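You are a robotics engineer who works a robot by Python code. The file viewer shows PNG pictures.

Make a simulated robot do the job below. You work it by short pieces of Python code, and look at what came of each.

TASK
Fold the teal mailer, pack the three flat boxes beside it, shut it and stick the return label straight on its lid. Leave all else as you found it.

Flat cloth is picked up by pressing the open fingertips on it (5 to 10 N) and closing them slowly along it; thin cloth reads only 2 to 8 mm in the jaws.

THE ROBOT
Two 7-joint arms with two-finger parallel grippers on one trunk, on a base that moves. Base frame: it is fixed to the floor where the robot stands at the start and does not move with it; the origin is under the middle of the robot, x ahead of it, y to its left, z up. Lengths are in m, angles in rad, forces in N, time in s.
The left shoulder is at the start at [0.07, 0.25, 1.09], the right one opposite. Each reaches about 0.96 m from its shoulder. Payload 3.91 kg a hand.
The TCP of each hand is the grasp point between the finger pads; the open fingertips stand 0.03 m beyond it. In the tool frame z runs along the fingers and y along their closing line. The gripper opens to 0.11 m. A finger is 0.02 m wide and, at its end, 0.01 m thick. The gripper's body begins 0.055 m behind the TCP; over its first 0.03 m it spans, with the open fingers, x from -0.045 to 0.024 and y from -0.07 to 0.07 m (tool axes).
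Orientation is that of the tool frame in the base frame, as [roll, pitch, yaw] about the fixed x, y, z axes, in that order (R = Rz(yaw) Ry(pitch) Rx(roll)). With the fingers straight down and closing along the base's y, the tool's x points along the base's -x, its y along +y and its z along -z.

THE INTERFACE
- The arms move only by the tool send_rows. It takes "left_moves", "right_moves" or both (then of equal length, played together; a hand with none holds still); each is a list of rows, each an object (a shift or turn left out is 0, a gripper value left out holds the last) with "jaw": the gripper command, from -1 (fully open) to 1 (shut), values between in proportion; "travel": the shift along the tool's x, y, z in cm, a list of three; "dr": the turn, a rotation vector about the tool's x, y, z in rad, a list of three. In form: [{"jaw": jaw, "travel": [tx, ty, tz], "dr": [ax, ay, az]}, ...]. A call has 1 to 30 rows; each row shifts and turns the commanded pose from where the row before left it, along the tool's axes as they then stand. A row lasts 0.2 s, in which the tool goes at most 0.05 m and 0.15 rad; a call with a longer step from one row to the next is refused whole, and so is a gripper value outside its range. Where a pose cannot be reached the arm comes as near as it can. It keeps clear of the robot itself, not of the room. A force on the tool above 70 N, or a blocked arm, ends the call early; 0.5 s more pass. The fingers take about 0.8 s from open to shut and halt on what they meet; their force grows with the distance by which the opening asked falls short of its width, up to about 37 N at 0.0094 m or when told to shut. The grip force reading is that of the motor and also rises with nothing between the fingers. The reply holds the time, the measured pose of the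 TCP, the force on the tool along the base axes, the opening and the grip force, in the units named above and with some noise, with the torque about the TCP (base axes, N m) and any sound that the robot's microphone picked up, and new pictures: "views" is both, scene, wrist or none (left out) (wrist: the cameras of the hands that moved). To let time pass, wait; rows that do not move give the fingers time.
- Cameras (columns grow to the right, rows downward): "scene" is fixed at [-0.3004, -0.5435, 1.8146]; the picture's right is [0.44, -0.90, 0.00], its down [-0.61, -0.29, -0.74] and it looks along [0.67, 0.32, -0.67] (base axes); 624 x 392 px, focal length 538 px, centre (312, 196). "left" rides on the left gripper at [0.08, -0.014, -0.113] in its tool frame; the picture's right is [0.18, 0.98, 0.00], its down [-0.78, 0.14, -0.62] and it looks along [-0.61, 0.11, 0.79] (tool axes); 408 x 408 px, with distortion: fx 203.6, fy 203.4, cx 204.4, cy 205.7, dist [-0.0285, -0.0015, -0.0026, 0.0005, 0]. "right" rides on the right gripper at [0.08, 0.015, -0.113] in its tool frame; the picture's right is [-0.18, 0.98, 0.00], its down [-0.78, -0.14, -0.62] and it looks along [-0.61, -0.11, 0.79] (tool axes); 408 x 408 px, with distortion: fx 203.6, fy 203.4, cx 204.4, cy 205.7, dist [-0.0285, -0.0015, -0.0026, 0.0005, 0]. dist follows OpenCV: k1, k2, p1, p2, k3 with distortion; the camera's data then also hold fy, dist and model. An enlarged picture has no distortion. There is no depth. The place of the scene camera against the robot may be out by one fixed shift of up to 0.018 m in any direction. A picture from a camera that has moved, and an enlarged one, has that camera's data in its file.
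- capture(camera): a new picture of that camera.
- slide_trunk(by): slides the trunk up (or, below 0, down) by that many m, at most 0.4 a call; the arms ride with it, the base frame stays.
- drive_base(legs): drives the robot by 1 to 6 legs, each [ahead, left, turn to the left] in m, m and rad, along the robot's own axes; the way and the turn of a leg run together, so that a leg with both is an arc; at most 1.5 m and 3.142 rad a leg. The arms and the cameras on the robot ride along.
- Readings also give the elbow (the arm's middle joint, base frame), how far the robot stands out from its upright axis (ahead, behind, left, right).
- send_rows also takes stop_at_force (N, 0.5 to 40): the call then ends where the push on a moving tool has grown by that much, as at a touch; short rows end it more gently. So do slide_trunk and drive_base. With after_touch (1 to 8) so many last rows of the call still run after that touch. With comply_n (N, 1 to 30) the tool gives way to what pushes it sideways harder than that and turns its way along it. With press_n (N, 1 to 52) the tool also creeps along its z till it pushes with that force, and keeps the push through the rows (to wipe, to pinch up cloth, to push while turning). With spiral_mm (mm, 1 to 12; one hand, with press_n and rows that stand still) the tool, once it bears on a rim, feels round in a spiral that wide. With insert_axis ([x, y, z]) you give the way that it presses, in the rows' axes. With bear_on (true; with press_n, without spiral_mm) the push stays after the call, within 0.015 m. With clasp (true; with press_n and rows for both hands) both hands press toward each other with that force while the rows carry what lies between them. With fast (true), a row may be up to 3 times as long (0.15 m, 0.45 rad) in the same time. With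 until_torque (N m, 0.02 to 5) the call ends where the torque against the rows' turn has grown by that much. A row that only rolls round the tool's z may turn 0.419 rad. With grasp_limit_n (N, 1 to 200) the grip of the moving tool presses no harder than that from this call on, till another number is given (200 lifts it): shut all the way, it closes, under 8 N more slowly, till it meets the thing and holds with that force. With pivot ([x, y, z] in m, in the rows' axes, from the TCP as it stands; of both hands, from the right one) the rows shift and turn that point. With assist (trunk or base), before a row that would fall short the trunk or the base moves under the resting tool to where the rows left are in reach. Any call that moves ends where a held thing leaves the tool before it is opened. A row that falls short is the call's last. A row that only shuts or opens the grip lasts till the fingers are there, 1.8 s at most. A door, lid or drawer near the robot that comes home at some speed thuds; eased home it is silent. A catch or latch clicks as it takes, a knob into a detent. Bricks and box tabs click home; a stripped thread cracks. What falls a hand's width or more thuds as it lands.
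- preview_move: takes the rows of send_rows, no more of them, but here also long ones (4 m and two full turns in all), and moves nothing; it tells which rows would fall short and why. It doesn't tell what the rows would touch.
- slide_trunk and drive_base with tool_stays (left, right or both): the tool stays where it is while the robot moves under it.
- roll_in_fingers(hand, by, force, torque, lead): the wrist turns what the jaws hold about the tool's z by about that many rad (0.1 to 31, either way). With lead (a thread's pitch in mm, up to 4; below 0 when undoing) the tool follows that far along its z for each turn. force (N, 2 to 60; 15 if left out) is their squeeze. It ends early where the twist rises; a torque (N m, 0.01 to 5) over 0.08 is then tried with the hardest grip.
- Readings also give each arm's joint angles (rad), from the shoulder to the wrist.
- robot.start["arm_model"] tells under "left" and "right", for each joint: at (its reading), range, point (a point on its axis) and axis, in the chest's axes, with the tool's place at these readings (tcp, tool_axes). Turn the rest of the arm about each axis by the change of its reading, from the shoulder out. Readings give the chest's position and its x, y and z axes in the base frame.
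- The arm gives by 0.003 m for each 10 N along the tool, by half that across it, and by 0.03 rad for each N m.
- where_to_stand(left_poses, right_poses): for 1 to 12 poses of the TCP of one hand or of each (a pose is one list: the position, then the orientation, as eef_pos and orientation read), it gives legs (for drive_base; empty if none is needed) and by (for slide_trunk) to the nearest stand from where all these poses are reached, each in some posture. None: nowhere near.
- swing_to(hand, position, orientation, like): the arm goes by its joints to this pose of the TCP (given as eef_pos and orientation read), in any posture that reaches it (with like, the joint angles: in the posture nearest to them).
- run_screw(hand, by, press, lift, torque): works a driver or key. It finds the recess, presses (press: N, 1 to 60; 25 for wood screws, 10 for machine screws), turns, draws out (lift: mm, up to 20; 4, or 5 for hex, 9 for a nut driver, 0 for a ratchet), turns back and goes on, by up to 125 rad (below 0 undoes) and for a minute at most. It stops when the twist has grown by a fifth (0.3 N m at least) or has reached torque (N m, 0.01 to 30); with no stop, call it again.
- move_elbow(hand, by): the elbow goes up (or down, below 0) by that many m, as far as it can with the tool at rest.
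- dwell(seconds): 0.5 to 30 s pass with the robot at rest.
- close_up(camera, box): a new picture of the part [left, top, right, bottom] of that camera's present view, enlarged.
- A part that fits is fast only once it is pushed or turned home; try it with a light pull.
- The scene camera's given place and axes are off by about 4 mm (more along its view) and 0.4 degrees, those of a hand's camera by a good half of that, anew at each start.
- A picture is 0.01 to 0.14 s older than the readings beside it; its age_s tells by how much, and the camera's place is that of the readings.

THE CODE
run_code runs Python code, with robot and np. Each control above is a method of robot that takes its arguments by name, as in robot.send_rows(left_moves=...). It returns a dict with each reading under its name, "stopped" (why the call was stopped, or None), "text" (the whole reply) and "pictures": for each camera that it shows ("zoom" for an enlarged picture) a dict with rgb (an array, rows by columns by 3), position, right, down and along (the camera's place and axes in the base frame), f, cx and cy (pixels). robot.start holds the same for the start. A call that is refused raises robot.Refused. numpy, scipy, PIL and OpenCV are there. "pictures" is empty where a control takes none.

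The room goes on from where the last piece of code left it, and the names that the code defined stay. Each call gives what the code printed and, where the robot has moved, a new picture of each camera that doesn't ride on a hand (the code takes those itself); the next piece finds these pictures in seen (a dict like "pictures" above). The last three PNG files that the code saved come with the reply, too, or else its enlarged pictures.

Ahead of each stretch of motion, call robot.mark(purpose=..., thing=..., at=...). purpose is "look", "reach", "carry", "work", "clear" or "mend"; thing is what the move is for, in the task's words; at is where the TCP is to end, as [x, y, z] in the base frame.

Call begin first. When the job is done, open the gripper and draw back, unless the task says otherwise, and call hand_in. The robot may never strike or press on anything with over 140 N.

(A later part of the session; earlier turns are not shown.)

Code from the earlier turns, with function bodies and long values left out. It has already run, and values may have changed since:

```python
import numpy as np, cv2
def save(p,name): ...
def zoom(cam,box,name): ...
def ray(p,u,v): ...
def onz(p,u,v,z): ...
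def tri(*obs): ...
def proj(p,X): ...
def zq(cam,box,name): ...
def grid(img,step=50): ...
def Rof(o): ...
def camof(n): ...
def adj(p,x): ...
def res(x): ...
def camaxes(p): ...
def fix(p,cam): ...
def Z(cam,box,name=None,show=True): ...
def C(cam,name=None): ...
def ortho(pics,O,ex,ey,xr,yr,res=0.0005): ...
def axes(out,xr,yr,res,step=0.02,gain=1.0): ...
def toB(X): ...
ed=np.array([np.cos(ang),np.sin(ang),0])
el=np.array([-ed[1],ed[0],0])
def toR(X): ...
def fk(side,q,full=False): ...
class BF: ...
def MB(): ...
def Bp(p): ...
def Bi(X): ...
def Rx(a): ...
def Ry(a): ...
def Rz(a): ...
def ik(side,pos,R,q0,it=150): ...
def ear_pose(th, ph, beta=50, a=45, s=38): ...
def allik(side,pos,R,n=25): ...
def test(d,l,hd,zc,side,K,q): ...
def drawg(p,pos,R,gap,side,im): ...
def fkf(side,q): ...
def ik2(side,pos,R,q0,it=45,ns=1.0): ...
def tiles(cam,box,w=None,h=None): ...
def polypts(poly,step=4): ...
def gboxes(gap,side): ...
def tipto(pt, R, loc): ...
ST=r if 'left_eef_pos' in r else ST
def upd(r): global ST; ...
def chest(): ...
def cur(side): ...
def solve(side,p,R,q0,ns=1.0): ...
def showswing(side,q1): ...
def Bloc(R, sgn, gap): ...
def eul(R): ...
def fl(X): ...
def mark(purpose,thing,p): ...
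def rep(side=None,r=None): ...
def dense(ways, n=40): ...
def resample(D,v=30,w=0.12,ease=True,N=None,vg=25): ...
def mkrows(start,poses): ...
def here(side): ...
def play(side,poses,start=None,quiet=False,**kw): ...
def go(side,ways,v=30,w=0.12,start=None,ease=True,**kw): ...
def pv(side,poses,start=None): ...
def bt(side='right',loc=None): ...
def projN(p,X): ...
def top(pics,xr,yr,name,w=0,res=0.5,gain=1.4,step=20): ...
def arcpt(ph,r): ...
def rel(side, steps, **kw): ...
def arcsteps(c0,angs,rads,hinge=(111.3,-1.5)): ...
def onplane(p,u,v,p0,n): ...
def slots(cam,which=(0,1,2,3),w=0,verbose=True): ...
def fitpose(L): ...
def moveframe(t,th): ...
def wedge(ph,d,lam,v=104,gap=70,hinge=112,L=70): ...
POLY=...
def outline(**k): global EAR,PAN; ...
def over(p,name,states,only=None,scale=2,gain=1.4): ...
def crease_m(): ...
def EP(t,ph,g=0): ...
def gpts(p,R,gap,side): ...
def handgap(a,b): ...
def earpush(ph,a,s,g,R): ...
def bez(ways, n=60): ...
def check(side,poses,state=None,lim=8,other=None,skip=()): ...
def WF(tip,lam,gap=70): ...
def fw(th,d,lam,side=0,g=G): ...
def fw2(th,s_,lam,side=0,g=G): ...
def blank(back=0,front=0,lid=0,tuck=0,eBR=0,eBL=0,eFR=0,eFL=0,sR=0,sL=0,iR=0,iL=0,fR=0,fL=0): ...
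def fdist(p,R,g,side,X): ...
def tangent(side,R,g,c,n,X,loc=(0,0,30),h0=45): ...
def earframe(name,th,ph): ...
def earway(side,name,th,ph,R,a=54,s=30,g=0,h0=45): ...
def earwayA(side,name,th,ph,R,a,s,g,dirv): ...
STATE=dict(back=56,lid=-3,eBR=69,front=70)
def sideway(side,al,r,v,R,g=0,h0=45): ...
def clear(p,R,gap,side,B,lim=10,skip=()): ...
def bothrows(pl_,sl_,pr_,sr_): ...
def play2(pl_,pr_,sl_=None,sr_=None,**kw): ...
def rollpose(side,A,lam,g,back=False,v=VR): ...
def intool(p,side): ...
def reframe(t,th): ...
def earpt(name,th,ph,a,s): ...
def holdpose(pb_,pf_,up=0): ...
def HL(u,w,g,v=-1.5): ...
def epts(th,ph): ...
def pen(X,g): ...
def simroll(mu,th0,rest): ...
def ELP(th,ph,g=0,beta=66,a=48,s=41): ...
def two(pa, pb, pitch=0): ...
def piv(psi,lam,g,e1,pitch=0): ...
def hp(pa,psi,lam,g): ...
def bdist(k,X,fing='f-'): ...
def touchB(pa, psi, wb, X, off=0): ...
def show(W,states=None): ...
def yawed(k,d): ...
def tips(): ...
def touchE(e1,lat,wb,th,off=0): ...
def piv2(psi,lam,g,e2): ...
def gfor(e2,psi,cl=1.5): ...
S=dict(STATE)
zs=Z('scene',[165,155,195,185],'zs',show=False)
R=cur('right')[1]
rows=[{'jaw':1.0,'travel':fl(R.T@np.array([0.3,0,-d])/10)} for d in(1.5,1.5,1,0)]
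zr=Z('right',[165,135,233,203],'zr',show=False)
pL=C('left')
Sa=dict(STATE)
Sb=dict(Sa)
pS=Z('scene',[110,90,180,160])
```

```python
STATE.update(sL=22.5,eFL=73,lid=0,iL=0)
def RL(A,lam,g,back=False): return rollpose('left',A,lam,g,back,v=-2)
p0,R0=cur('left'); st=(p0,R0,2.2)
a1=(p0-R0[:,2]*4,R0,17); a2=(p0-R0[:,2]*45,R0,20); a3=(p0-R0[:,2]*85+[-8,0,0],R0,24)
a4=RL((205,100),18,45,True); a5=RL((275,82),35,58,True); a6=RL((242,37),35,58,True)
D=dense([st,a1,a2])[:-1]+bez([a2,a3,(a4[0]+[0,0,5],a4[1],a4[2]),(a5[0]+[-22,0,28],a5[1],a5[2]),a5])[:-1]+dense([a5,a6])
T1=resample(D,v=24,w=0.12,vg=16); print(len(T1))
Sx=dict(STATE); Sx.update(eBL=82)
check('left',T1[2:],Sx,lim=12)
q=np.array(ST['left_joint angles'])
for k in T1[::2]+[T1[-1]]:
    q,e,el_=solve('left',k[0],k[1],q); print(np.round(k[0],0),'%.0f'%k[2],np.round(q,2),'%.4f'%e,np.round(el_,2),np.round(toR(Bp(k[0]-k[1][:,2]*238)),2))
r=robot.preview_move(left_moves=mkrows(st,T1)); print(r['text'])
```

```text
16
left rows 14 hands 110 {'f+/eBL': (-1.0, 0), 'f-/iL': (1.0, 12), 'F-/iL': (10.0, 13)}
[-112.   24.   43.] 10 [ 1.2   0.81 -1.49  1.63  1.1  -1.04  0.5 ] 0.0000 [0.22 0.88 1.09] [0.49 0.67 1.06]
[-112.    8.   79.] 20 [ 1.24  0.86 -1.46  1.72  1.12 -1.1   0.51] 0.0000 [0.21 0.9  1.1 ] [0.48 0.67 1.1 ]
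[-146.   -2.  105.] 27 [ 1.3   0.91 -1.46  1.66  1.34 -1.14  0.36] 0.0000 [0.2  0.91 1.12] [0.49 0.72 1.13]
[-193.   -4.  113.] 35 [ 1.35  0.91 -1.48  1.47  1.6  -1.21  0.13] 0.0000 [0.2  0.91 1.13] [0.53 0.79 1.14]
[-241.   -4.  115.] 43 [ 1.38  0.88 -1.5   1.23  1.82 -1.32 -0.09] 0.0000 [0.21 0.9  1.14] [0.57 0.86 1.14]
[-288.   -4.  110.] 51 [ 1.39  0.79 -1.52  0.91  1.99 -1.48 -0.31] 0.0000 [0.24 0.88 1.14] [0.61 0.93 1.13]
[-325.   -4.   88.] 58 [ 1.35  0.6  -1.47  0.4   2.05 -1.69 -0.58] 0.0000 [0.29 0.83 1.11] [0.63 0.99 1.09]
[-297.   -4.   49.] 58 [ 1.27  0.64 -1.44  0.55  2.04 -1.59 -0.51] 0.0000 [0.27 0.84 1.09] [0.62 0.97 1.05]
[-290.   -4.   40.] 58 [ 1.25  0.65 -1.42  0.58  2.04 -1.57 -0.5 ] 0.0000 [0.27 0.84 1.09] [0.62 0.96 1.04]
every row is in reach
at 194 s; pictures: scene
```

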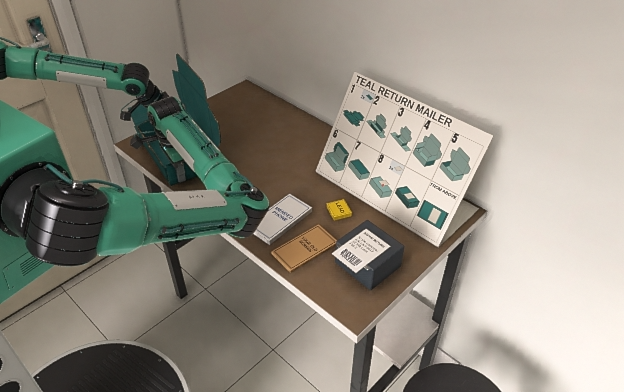

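```python
a4=RL((205,98),14,45,True); a5=RL((263,72),22,58,True); a6=RL((245.5,37),22,58,True)
D=dense([st,a1,a2])[:-1]+bez([a2,a3,(a4[0]+[0,0,5],a4[1],a4[2]),(a5[0]+[-16,0,36],a5[1],a5[2]),a5])[:-1]+dense([a5,a6])
T1=resample(D,v=24,w=0.12,vg=16); print(len(T1))
check('left',T1[2:],Sx,lim=12)
q=np.array(ST['left_joint angles'])
for k in T1[-6:]:
    q,e,el_=solve('left',k[0],k[1],q); print(np.round(k[0],0),'%.0f'%k[2],np.round(q,2),'%.4f'%e,np.round(el_,2),np.round(toR(Bp(k[0]-k[1][:,2]*238)),2),clear(*k,'left',blank(**Sx),12))
r=robot.preview_move(left_moves=mkrows(st,T1)); print(r['text'])
assert 'every row' in r['text']
# the commanded pose lies about 3.5 mm under the measured one while it bears down
T1=[(T1[0][0]+[0,0,1],T1[0][1],10)]+T1
stc=(p0+[0.8,0,-3.5],Ry(1.1)@Rx(-1.0)@R0,2.2)
mark('reach','left side wall of the teal mailer',a6[0])
r=play('left',T1[:-3],stc); rep('right'); print('planned',np.round(T1[-4][0],1),np.round(T1[-4][1][:,2],3),np.round(T1[-4][1][:,1],3))
pL=C('left'); over(pL,'ovL',Sx)
pS=Z('scene',[90,70,220,200]); over(pS,'ovS',Sx)
```

```text
15
left rows 13 hands 110 {'f+/eBL': (-1.0, 0), 'f-/iL': (0.0, 12), 'F-/iL': (11.0, 12)}
[-261.   -4.  116.] 48 [ 1.43  0.86 -1.56  1.17  1.81 -1.36 -0.11] 0.0000 [0.22 0.9  1.15] [0.58 0.86 1.15] []
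[-285.   -4.  113.] 52 [ 1.43  0.82 -1.57  1.03  1.87 -1.41 -0.21] 0.0000 [0.23 0.89 1.15] [0.6  0.89 1.14] []
[-306.   -4.  103.] 56 [ 1.41  0.77 -1.57  0.87  1.92 -1.47 -0.31] 0.0000 [0.25 0.88 1.14] [0.61 0.92 1.13] []
[-308.   -4.   82.] 58 [ 1.37  0.75 -1.55  0.82  1.92 -1.47 -0.35] 0.0000 [0.25 0.87 1.13] [0.61 0.93 1.11] []
[-297.   -4.   61.] 58 [ 1.33  0.75 -1.53  0.84  1.9  -1.43 -0.34] 0.0000 [0.25 0.87 1.12] [0.61 0.92 1.08] ['f-/iL 1']
[-292.   -4.   51.] 58 [ 1.31  0.74 -1.52  0.85  1.89 -1.42 -0.33] 0.0000 [0.25 0.87 1.11] [0.61 0.91 1.07] ['f-/iL 0', 'F-/iL 11']
every row is in reach
left p [-303.8   -2.3   99.7] z [ 0.356  0.045 -0.933] y [-0.934  0.008 -0.356] gap 56.4 g 0 F [0.1 0.4 0.1] M [0.   0.04 0.02] elb [0.24 0.87 1.13] q [ 1.37  0.77 -1.48  0.88  1.86 -1.5  -0.3 ]
stopped: None ['clock: 197.6', "left joints allow a turn about the tool's z of: [2.618, -3.316]"]
right p [111.8 -43.7  36.9] z [-0.005  0.007 -1.   ] y [-1.    -0.001  0.005] gap 8.8 g 37 F [ 2.7 -0.9 11.2] M [ 0.19 -0.15 -0.19] elb [0.39 0.08 0.98] q [ 1.    0.15 -1.28  1.59  1.   -1.74  1.68]
stopped: None ['clock: 197.6', "left joints allow a turn about the tool's z of: [2.618, -3.316]"]
planned [-306.    -3.6  103.5] [ 0.356  0.057 -0.933] [-0.934  0.001 -0.356]
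at 198 s; pictures: scene, ovL.png, ovS.png
```

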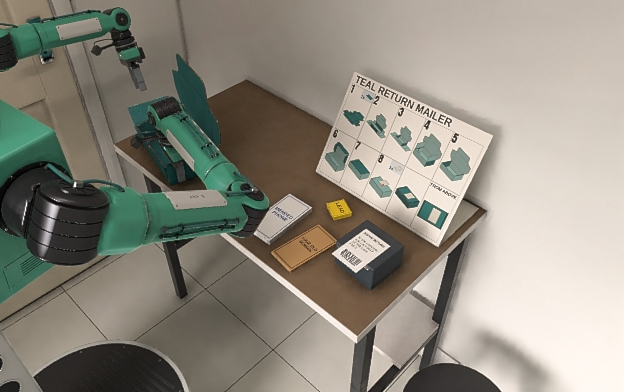

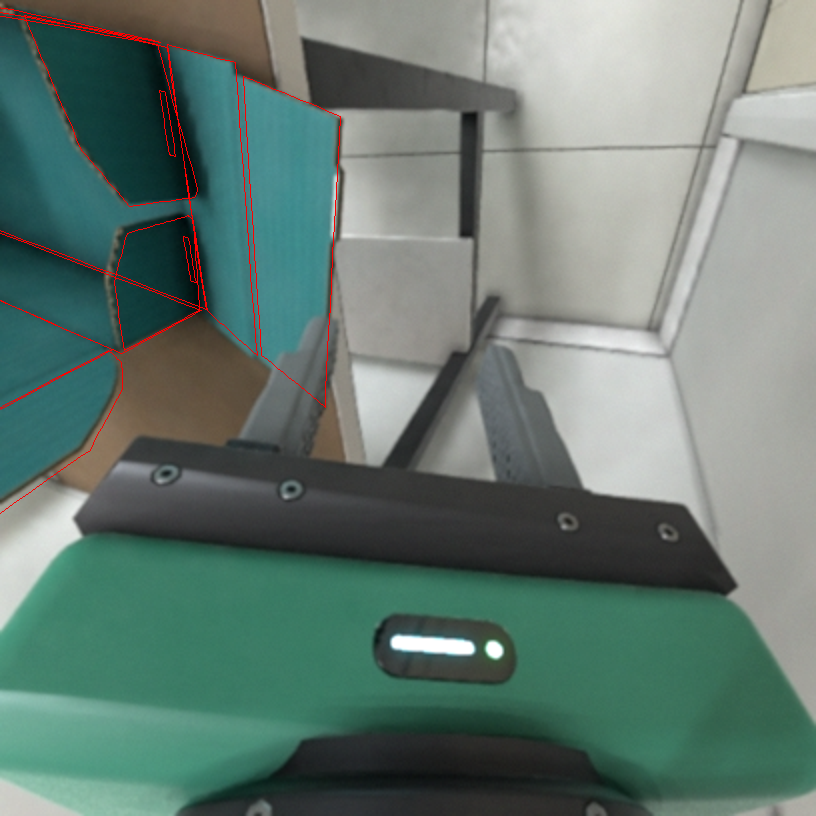

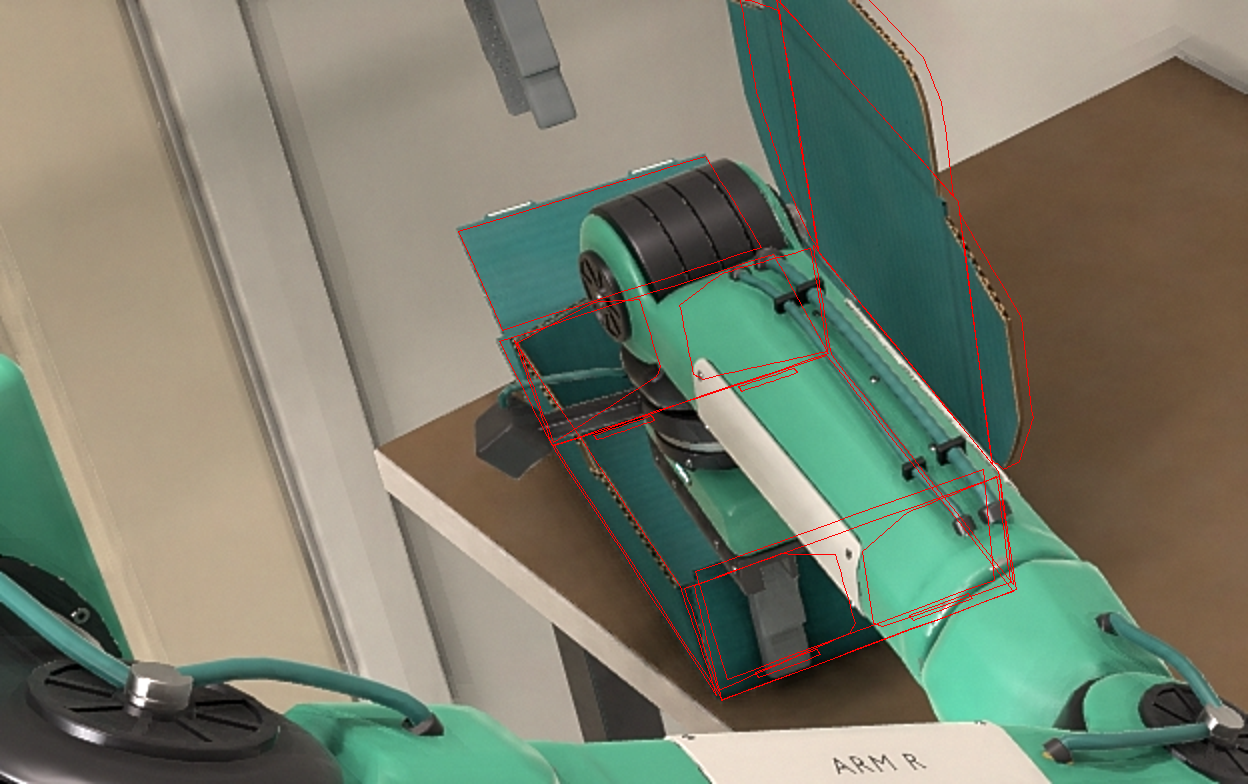

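```python
st=here('left')
W=[RL(A,22,58,True) for A in[(263,68),(250,40),(247,37),(238.5,42),(232.5,55),(221.5,71.4),(206.6,87.7),(190,98)]]
ps=resample(dense([st]+W),v=12,w=0.1); print(len(ps))
mark('work','left side wall of the teal mailer',ps[-1][0])
r=play('left',ps,st); rep('right')
S=dict(STATE); S.update(sL=54,eFL=83,eBL=87)
pL=C('left'); over(pL,'ovL',S)
pS=Z('scene',[100,70,220,190]); over(pS,'ovS',S)
```

```text
13
left p [-237.1   -2.7  112.2] z [ 0.373  0.052 -0.926] y [-0.927 -0.001 -0.374] gap 58.1 g 0 F [-1.3  0.5 -2.2] M [-0.01  0.13  0.  ] elb [0.23 0.89 1.14] q [ 1.35  0.83 -1.45  1.14  1.84 -1.45 -0.1 ]
stopped: None ['clock: 200.6', "left joints allow a turn about the tool's z of: [2.793, -3.142]"]
right p [112.3 -43.5  36.9] z [-0.026  0.009 -1.   ] y [-1.    -0.     0.026] gap 8.8 g 37 F [ 6.3 -1.  11.9] M [ 0.14  0.5  -0.06] elb [0.39 0.07 0.98] q [ 0.99  0.16 -1.28  1.6   0.99 -1.71  1.68]
stopped: None ['clock: 200.6', "left joints allow a turn about the tool's z of: [2.793, -3.142]"]
at 201 s; pictures: scene, ovL.png, ovS.png
```

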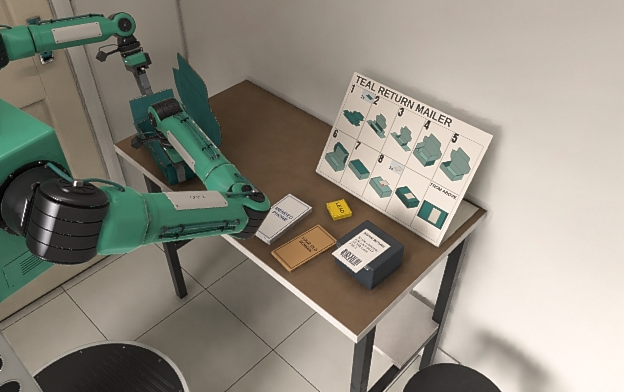

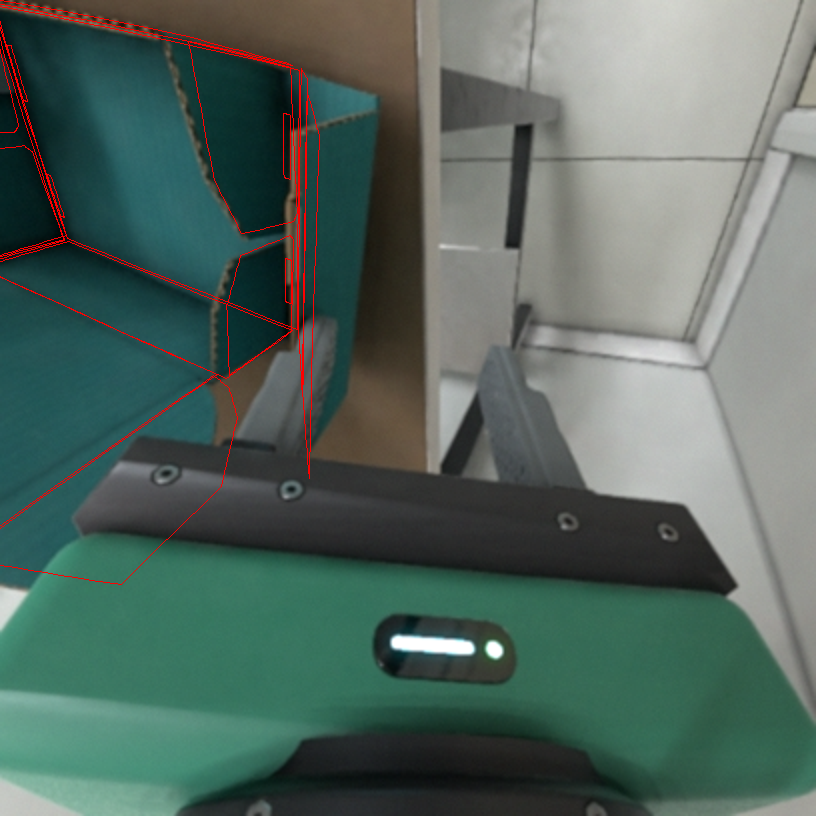

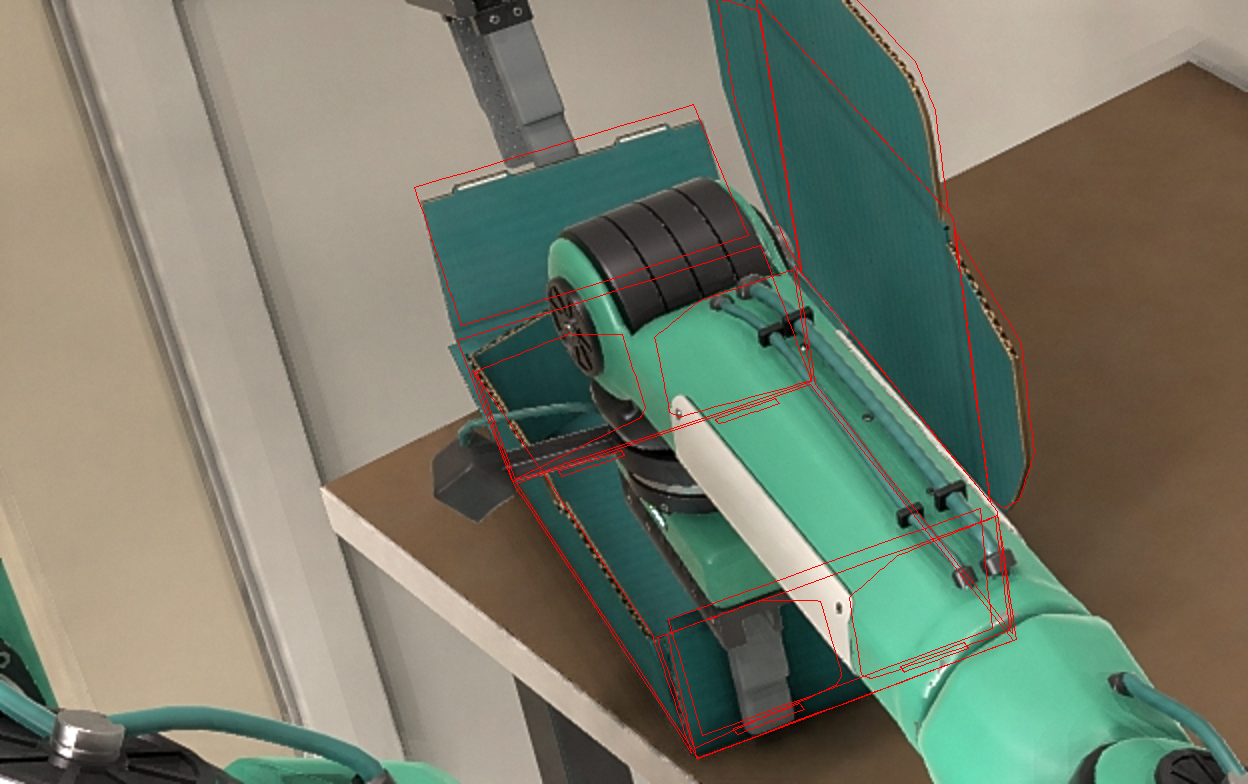

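```python
zl=Z('left',[50,0,230,180],'zl',show=False)
over(zl,'ovL',S,only=['none'],scale=3,gain=1.9)
pR=C('right'); over(pR,'ovR',S,only=['none'],scale=2,gain=1.5)
zs=Z('scene',[135,85,185,135],'zs',show=False); over(zs,'ovS',S,only=['none'],scale=2,gain=2.0)
```

```text
at 201 s; pictures: ovL.png, ovR.png, ovS.png
```

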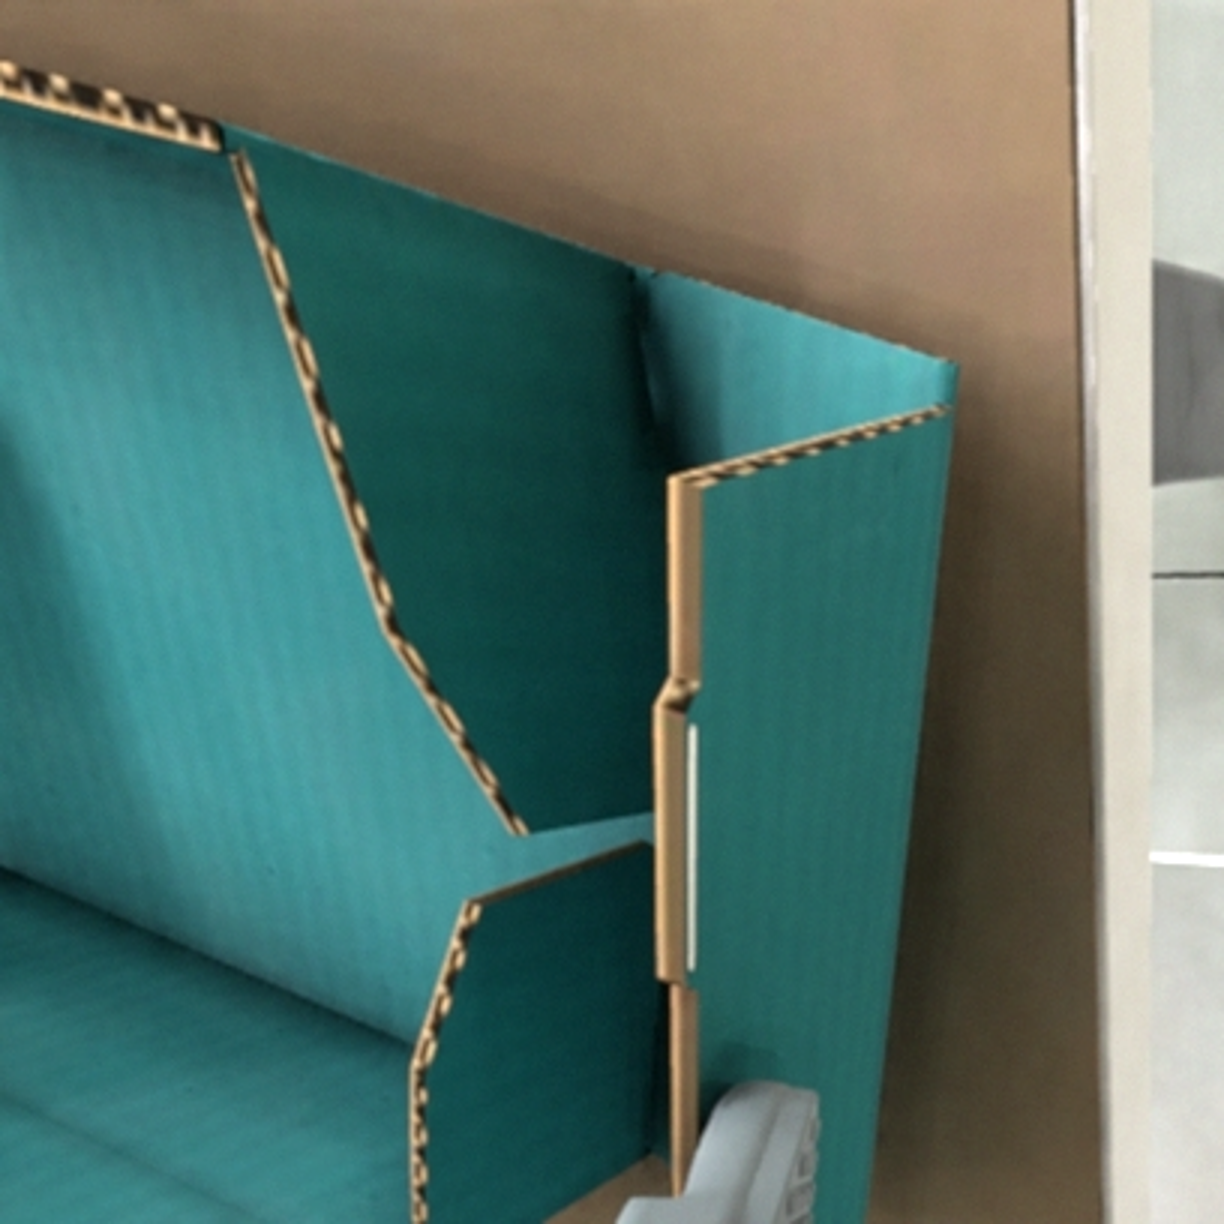

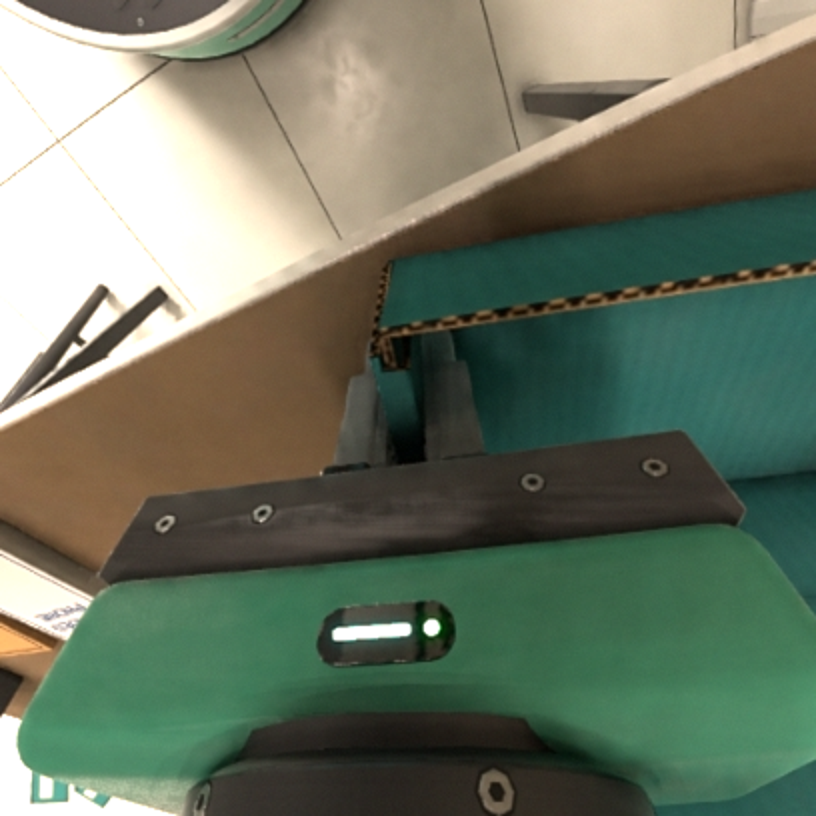

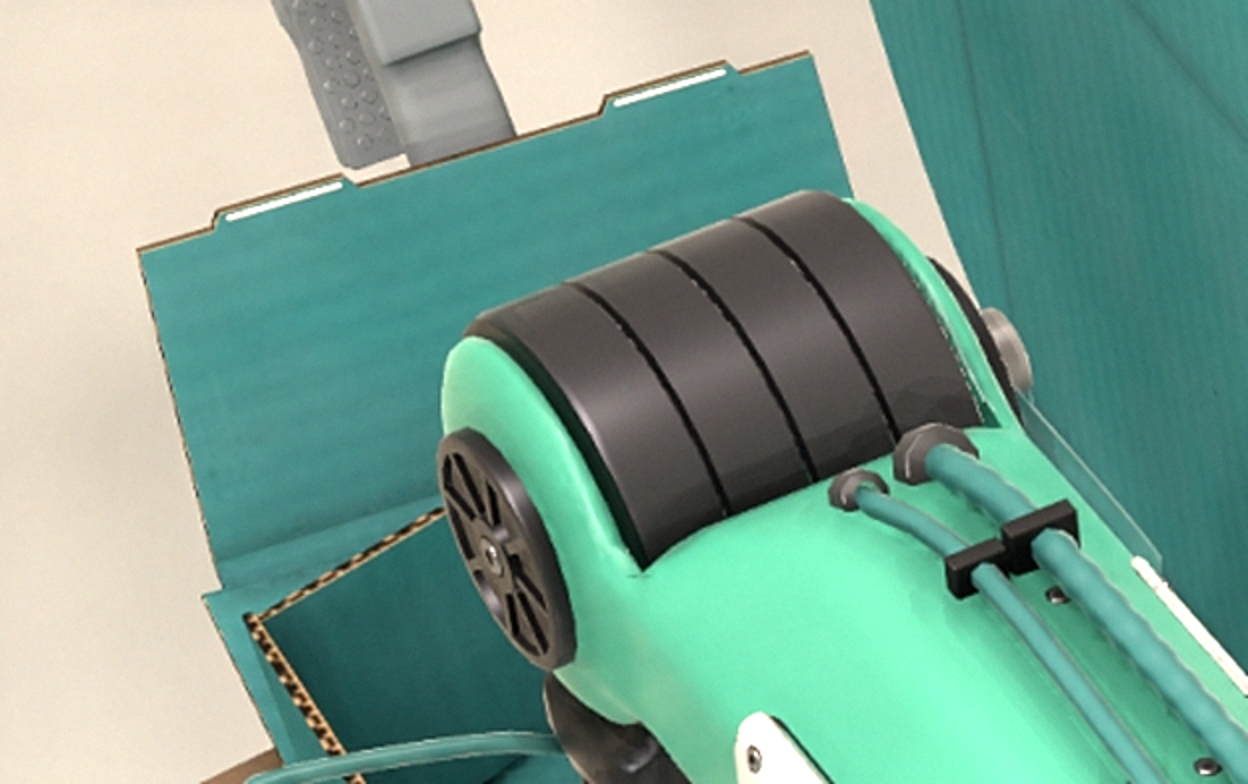

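```python
from scipy.optimize import least_squares
def mid(x):
    al,s,i,fF,fB,thF,thB,du,dv=x; o={}
    def T(X): X=np.array(X,float); c=np.array([115,0,-3.]); return c+Ry(al)@(X-c)+[du,dv,0]
    c_=lambda a:np.cos(np.radians(a)); s_=lambda a:np.sin(np.radians(a))
    H0=np.array([-115,0,-1.5]); H1=H0+68.5*np.array([-c_(s),0,s_(s)]); H2=H1+6.5*np.array([-c_(s+i/2),0,s_(s+i/2)]); E=H2+66*np.array([-c_(s+i),0,s_(s+i)])
    o['h0f']=T(H0+[0,-74,0]);o['h1f']=T(H1+[0,-74,0]);o['h2f']=T(H2+[0,-71,0]);o['ef']=T(E+[0,-68,0]);o['eb']=T(E+[0,68,0])
    def ear(a,s,th,ph,m):
        X=Rx(th)@np.array([112+a*c_(ph),s,a*s_(ph)])+[0,74,-1.5]; return T(X*[-1,m,1])
    o['Fc']=ear(46,63,thF,fF,-1);o['Ft']=ear(70,50,thF,fF,-1);o['Fw']=ear(0,68,thF,fF,-1)
    o['Bc']=ear(46,63,thB,fB,1);o['Bt']=ear(70,50,thB,fB,1)
    return o
obs=[(zl,3,'Fw',(225,138)),(zl,3,'Fc',(388,636)),(zl,3,'Ft',(522,833)),(zl,3,'h1f',(950,365)),(zl,3,'h2f',(945,408)),(zl,3,'ef',(684,483)),(zl,3,'h0f',(648,272)),(zl,3,'Bt',(470,903)),(zl,3,'Bc',(420,1062)),
(zs,2,'ef',(138,250)),(zs,2,'eb',(808,53)),(zs,2,'h1f',(206,598)),(zs,2,'Fw',(252,620))]
def res(x):
    o=mid(x); out=[]
    for p,sc,k,uv in obs:
        q,z=projN(p,Bp(o[k])[None]); out+=list((q[0]+0.5-np.array(uv)/sc)*z[0]*1000/p['f'])
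    return np.r_[out,x[7]*0.7,x[8]*0.3]
f=least_squares(res,[2,30,45,78,86,86,89,0,0]); print(np.round(f.x,1)); print(np.round(f.fun,1))
print(POLY['EAR'])
```

```text
[ 2.5 23.4 56.4 72.2 85.1 85.  89.5 -1.4  0.5]
[-0.7 -0.6  0.6 -0.1 -0.4 -0.6 -0.7 -0.2  0.6 -0.8  0.6 -1.   1.1 -0.5  0.2 -0.4 -0.3  0.4  0.8  0.1  0.6 -0.4  1.8 -0.4  1.1 -0.8 -1.   0.2]
[(0, 2.5), (66, 3), (70, 7), (70, 50), (46, 63), (0, 66)]
at 201 s; pictures: none, as the robot has not moved
```

```python
def tipT(s,i,L=69.3):
    c_=lambda a:np.cos(np.radians(a)); s_=lambda a:np.sin(np.radians(a))
    return np.array([115+68.5*c_(s)+6.5*c_(s+i/2)+L*c_(s+i),-1.5+68.5*s_(s)+6.5*s_(s+i/2)+L*s_(s+i)])
def strad(A,T,t=65,v=-22,off=1.0):
    d=np.array(T)-A; L=np.linalg.norm(d); n=np.sqrt(L*L-t*t); lam=np.degrees(np.arctan2(t,n)-np.arctan2(d[1],d[0]))
    print('A',A,'T',np.round(T,1),'lam %.1f g %.1f'%(lam,n-9+off)); return rollpose('left',A,lam,n-9+off,True,v=v)
RV=lambda A,l,g,v=-22: rollpose('left',A,l,g,True,v=v)
Wa=[RV((205,89),22,58,-2),RV((222,80),22,58,-4),RV((236,78),22,60,-6)]
Wb=[RV((225,86),22,66,-9),RV((190,86),22,92,-16),RV((160,72),22,100,-21),RV((141,43),22,94)]
Wc=[strad(np.array(A),tipT(s,i)) for A,s,i in[((139,42),22.5,5),((136,42),23,17),((132,42),23.5,30),((122,47),32,30),((113,56),45,25),((100,70),55,22)]]
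s0=dict(STATE); s0.update(sL=22.5,iL=5,eFL=72,eBL=85,back=89.5,front=85)
st=here('left'); ps=resample(dense([st]+Wa+Wb),v=14,w=0.1,vg=14); print(len(ps))
for k in ps: print(np.round(k[0],0),'%.0f'%k[2],clear(*k,'left',blank(**s0),12))
for k,(s,i) in zip(Wc,[(22.5,5),(23,17),(23.5,30),(32,30),(45,25),(55,22)]):
    sx=dict(s0); sx.update(sL=s,iL=i); print(clear(*k,'left',blank(**sx),12),'hg %.0f'%handgap(k,here('right')))
r=robot.preview_move(left_moves=mkrows(st,ps+resample(dense([Wb[-1]]+Wc),v=8,w=0.08,vg=8))); print(r['text'])
```

```text
A [139  42] T [245.6  59.5] lam 27.7 g 78.3
A [136  42] T [236.7  73.2] lam 20.9 g 75.0
A [132  42] T [224.1  85.6] lam 14.3 g 70.5
A [122  47] T [210.1 100.7] lam 7.7 g 72.1
A [113  56] T [190.6 117.5] lam 2.6 g 66.8
A [100  70] T [172.5 128.1] lam 5.7 g 58.4
13
[-242.   -3.  109.] 58 []
[-253.   -4.  102.] 58 []
[-265.   -5.   96.] 58 []
[-277.   -7.   92.] 59 []
[-279.   -9.   95.] 63 []
[-268.  -13.   97.] 74 []
[-257.  -16.   94.] 87 []
[-245.  -19.   89.] 94 []
[-234.  -21.   83.] 97 []
[-224.  -23.   75.] 99 []
[-216.  -23.   65.] 97 []
[-208.  -23.   55.] 95 ['f-/eFL 8', 'F+/iL 12']
[-204.  -24.   50.] 94 ['f-/eFL 5', 'F+/iL 10']
['f-/eFL 3', 'F+/iL -1'] hg 201
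['f-/eFL 0', 'F+/iL -2'] hg 198
['f-/eFL -1', 'F+/iL -2', 'F-/eFL 7'] hg 191
['f+/iL 11', 'f-/eFL -2', 'F+/iL -2', 'F-/eFL 8'] hg 177
['f+/iL 9', 'f-/eFL 4', 'F+/iL -2'] hg 160
['f+/sL 12', 'f+/iL 3', 'F+/iL -2'] hg 148
every row is in reach
at 201 s; pictures: scene
```

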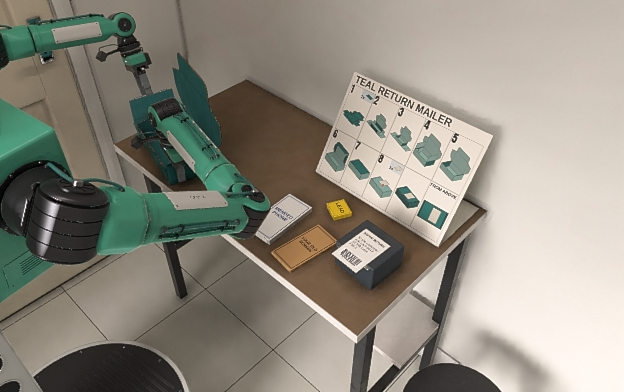

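```python
Wb=[RV((225,86),22,66,-9),RV((190,86),23,92,-16),RV((162,72),25,98,-21),RV((142,43),26,92)]
ps=resample(dense([st]+Wa+Wb),v=14,w=0.1,vg=14)
for k in ps[-5:]: print(np.round(k[0],0),'%.0f'%k[2],clear(*k,'left',blank(**s0),12))
mark('mend','front-left ear of the teal mailer, jammed on the side wall',ps[-1][0])
r=play('left',ps,st); rep('right')
s1=dict(s0); s1.update(iL=14)
pL=C('left'); over(pL,'ovL',[s0,s1])
pS=Z('scene',[100,70,220,190]); over(pS,'ovS',[s0,s1])
```

```text
[-235.  -21.   80.] 96 []
[-225.  -23.   71.] 97 []
[-217.  -23.   61.] 95 []
[-209.  -23.   51.] 93 ['f-/eFL 9']
[-205.  -24.   46.] 92 ['f-/eFL 6']
left p [-205.   -25.    47.1] z [ 0.442  0.051 -0.895] y [-0.896 -0.002 -0.443] gap 91.7 g 0 F [-0.9  2.5  2.5] M [-0.01 -0.19  0.14] elb [0.21 0.9  1.1 ] q [ 1.23  0.85 -1.45  1.21  1.88 -1.34 -0.1 ]
stopped: None ['clock: 203.6', "left joints allow a turn about the tool's z of: [2.793, -3.142]"]
right p [111.1 -43.5  36.8] z [-0.004  0.006 -1.   ] y [-1.    -0.005  0.004] gap 8.8 g 37 F [ 0.2 -1.2 10.3] M [ 0.25 -0.28  0.12] elb [0.39 0.08 0.98] q [ 1.    0.15 -1.29  1.59  0.99 -1.73  1.67]
stopped: None ['clock: 203.6', "left joints allow a turn about the tool's z of: [2.793, -3.142]"]
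at 204 s; pictures: scene, ovL.png, ovS.png
```

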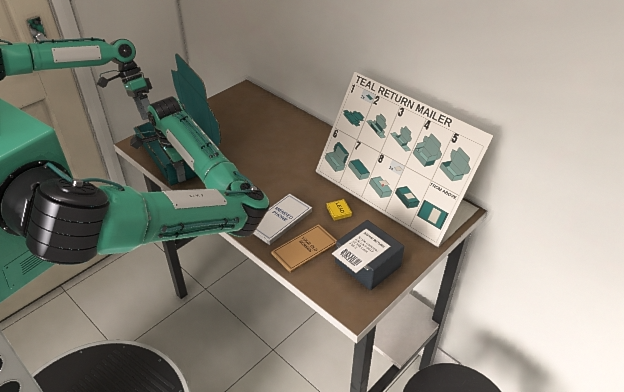

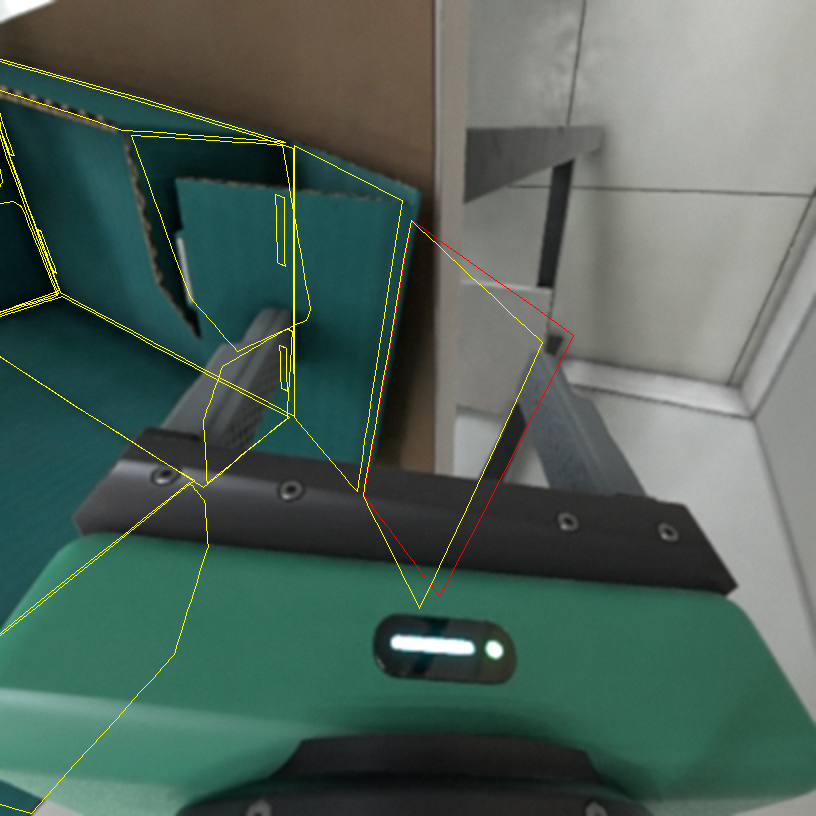

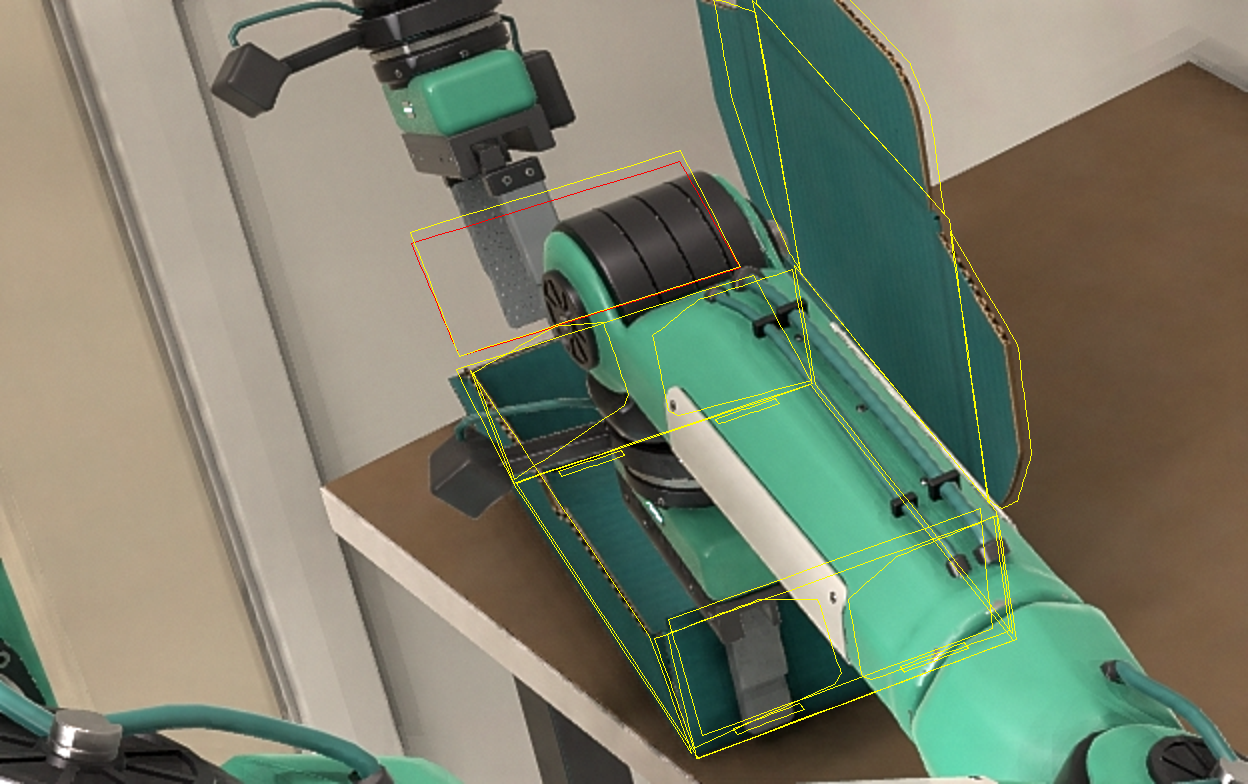

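```python
zl=Z('left',[50,40,250,240],'zl',show=False)
over(zl,'ovL',s0,only=['none'],scale=3,gain=2.0)
zs=Z('scene',[130,105,170,145],'zs',show=False); over(zs,'ovS',s0,only=['none'],scale=2,gain=2.0)
def ltips():
    pp,RR=cur('left'); gg=ST['left_finger_gap']*1000
    print('A pad',np.round(pp+RR@[0,-gg/2,30],1),'A back',np.round(pp+RR@[0,-gg/2-9,30],1),'B',np.round(pp+RR@[0,gg/2,30],1),'lam %.1f'%np.degrees(np.arcsin(-RR[2,1])))
ltips()
```

```text
A pad [-150.6  -23.4   40.6] A back [-142.5  -23.4   44.6] B [-232.8  -23.5   -0.1] lam 26.3
at 204 s; pictures: ovL.png, ovS.png
```

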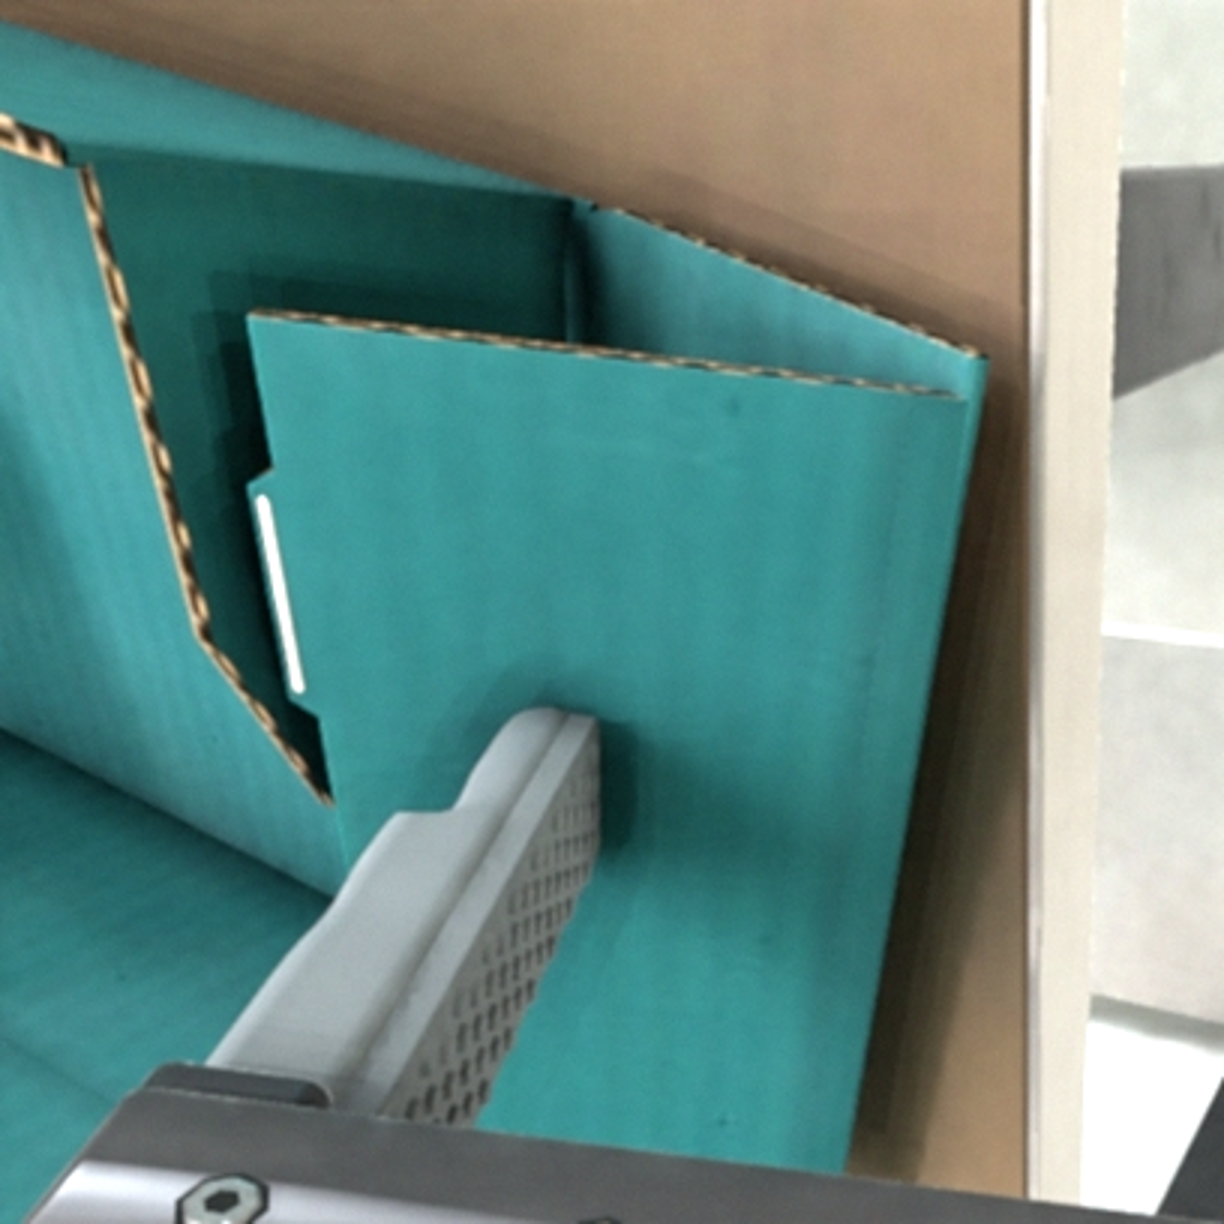

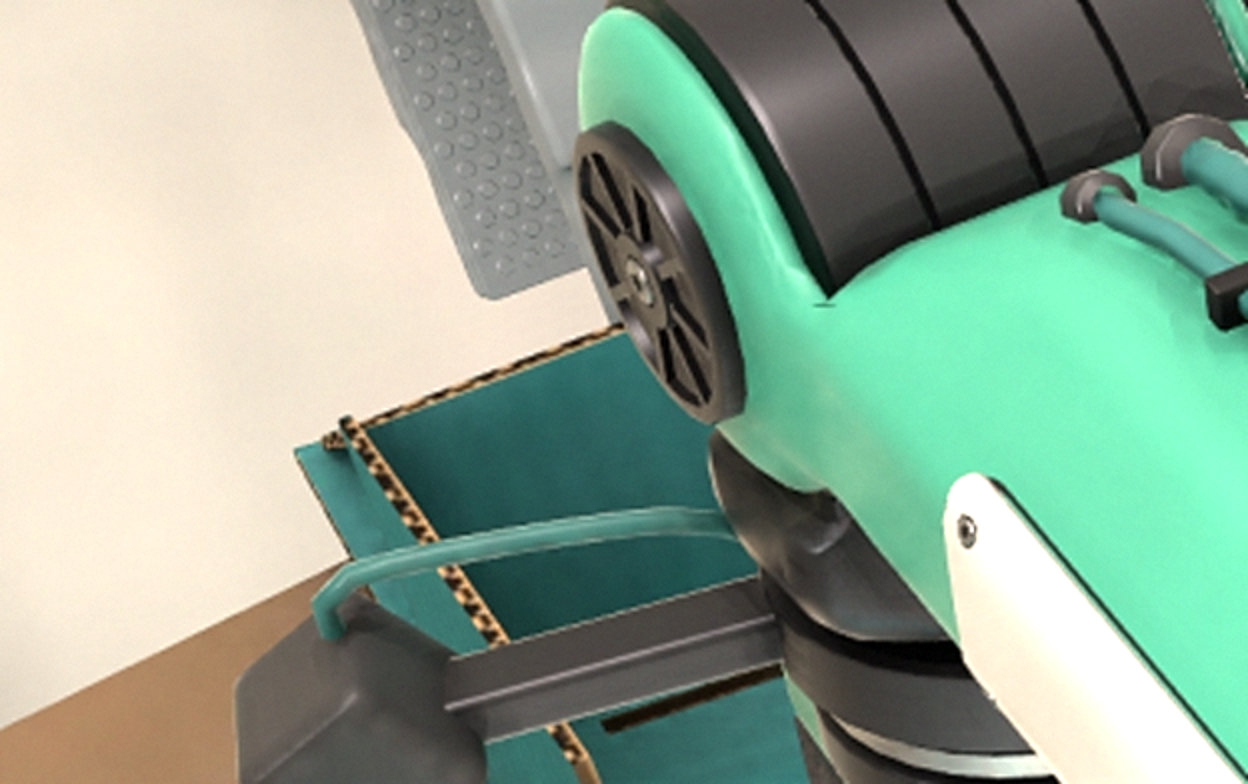

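```python
obs=[(zl,3,'Fw',(58,152)),(zl,3,'Fc',(203,637)),(zl,3,'Ft',(330,800)),(zl,3,'h1f',(978,355)),(zl,3,'h2f',(955,396)),(zl,3,'ef',(250,314)),(zl,3,'h0f',(597,210)),(zs,2,'h1f',(298,452)),(zs,2,'Fw',(346,420))]
def res2(x):
    return np.r_[res(x)[:-2],x[7]*0.3,x[8]*0.1,x[0]*3,x[4]-88,x[6]-89]
f=least_squares(res2,[0,16,138,87,88,85,89,0,0]); print(np.round(f.x,1)); print(np.round(f.fun,1))
o=mid(f.x); print({k:np.round(v,1) for k,v in o.items()})
c_=lambda a:np.cos(np.radians(a)); s_=lambda a:np.sin(np.radians(a))
def chain(s,i,r):
    H1=np.array([-115-68.5*c_(s),-1.5+68.5*s_(s)]); H2=H1+6.5*np.array([-c_(s+i/2),s_(s+i/2)]); t=np.array([-c_(s+i),s_(s+i)]); n=np.array([-s_(s+i),-c_(s+i)])
    return H1,H2,H2+r*t+1.5*n,H2+66*t,t,n
H1,H2,Pc,E,t,n=chain(f.x[1],f.x[2],35); A=np.array([-150.6-f.x[7],40.6]); print('r',(A-H2)@t,'n',(A-H2)@n)
```

```text
[  0.6  15.5 128.6  87.1  88.   85.9  89.   -0.6  -3.6]
[ 0.2 -0.7  0.7 -0.1  0.2 -1.5 -0.7  0.4 -0.6  0.5  1.3  1.2 -0.3 -1.9  0.6 -0.8  0.5 -0.1 -0.2 -0.4  1.8  0.   0. ]
{'h0f': array([-115.6,  -77.6,    0.9]), 'h1f': array([-181.4,  -77.6,   19.9]), 'h2f': array([-182.5,  -74.6,   26.3]), 'ef': array([-128.7,  -71.6,   64.5]), 'eb': array([-128.7,   64.4,   64.5]), 'Fc': array([-114.2,  -36.3,   67. ]), 'Ft': array([-115.6,  -11.5,   55.8]), 'Fw': array([-111.9,  -82.5,   68.7]), 'Bc': array([-113.5,   25.5,   64.7]), 'Bt': array([-114.5,    1.3,   52.1])}
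r 36.271250214973236 n -4.79212737280947
at 204 s; pictures: none, as the robot has not moved
```

```python
mid0=mid
def mid(x):
    o=mid0(x); d=(o['ef']-o['h2f']); d[1]=0; d/=np.linalg.norm(d); n=np.array([-d[2],0,d[0]])
    o['t1']=o['ef']+3.3*d+[0,16,0]+1.5*n; o['t2']=o['ef']+3.3*d+[0,42,0]+1.5*n; o['n']=n; o['d']=d
    return o
obs=obs[:9]+[(zl,3,'t1',(247,487)),(zl,3,'t2',(288,698))]
def res3(x):
    o=mid(x); nn=min((np.array([-150.6,0,40.6])-o['h2f'])@o['n'],(np.array([-142.5,0,44.6])-o['h2f'])@o['n'])-1.5
    return np.r_[res2(x),nn*2]
f=least_squares(res3,[0,16,138,87,88,85,89,0,0]); print(np.round(f.x,1)); print(np.round(f.fun,1))
o=mid(f.x); print({k:np.round(v,2) for k,v in o.items()})
print('r',(np.array([-150.6,0,40.6])-o['h2f'])@o['d'])
sx=dict(s0); sx.update(sL=f.x[1],iL=f.x[2],eFL=f.x[3]); over(zl,'ovL',sx,only=['sL','iL','eFL','front','base'],scale=3,gain=2.0)
```

```text
[  0.4  16.4 136.5  85.9  88.   85.3  89.    1.3  -2.6]
[ 0.1 -0.8  0.7 -0.3  0.2 -1.4 -2.7  0.9 -3.1  0.8  3.1 -0.7 -1.2 -1.2  2.3 -0.   1.5  1.4  2.4 -2.   2.6 -1.3  0.4 -0.3  1.1  0.   0.  -3.8]
{'h0f': array([-113.66,  -76.62,   -0.02]), 'h1f': array([-179.23,  -76.62,   19.79]), 'h2f': array([-179.79,  -73.62,   26.27]), 'ef': array([-120.83,  -70.62,   55.92]), 'eb': array([-120.83,   65.38,   55.92]), 'Fc': array([-113.53,  -36.1 ,   66.56]), 'Ft': array([-115.33,  -11.17,   55.59]), 'Fw': array([-110.22,  -82.24,   67.72]), 'Bc': array([-111.85,   26.52,   63.76]), 'Bt': array([-112.77,    2.31,   51.19]), 't1': array([-118.55,  -54.62,   58.75]), 't2': array([-118.55,  -28.62,   58.75]), 'n': array([-0.45,  0.  ,  0.89]), 'd': array([0.89, 0.  , 0.45])}
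r 32.5160533868213
at 204 s; pictures: ovL.png
```

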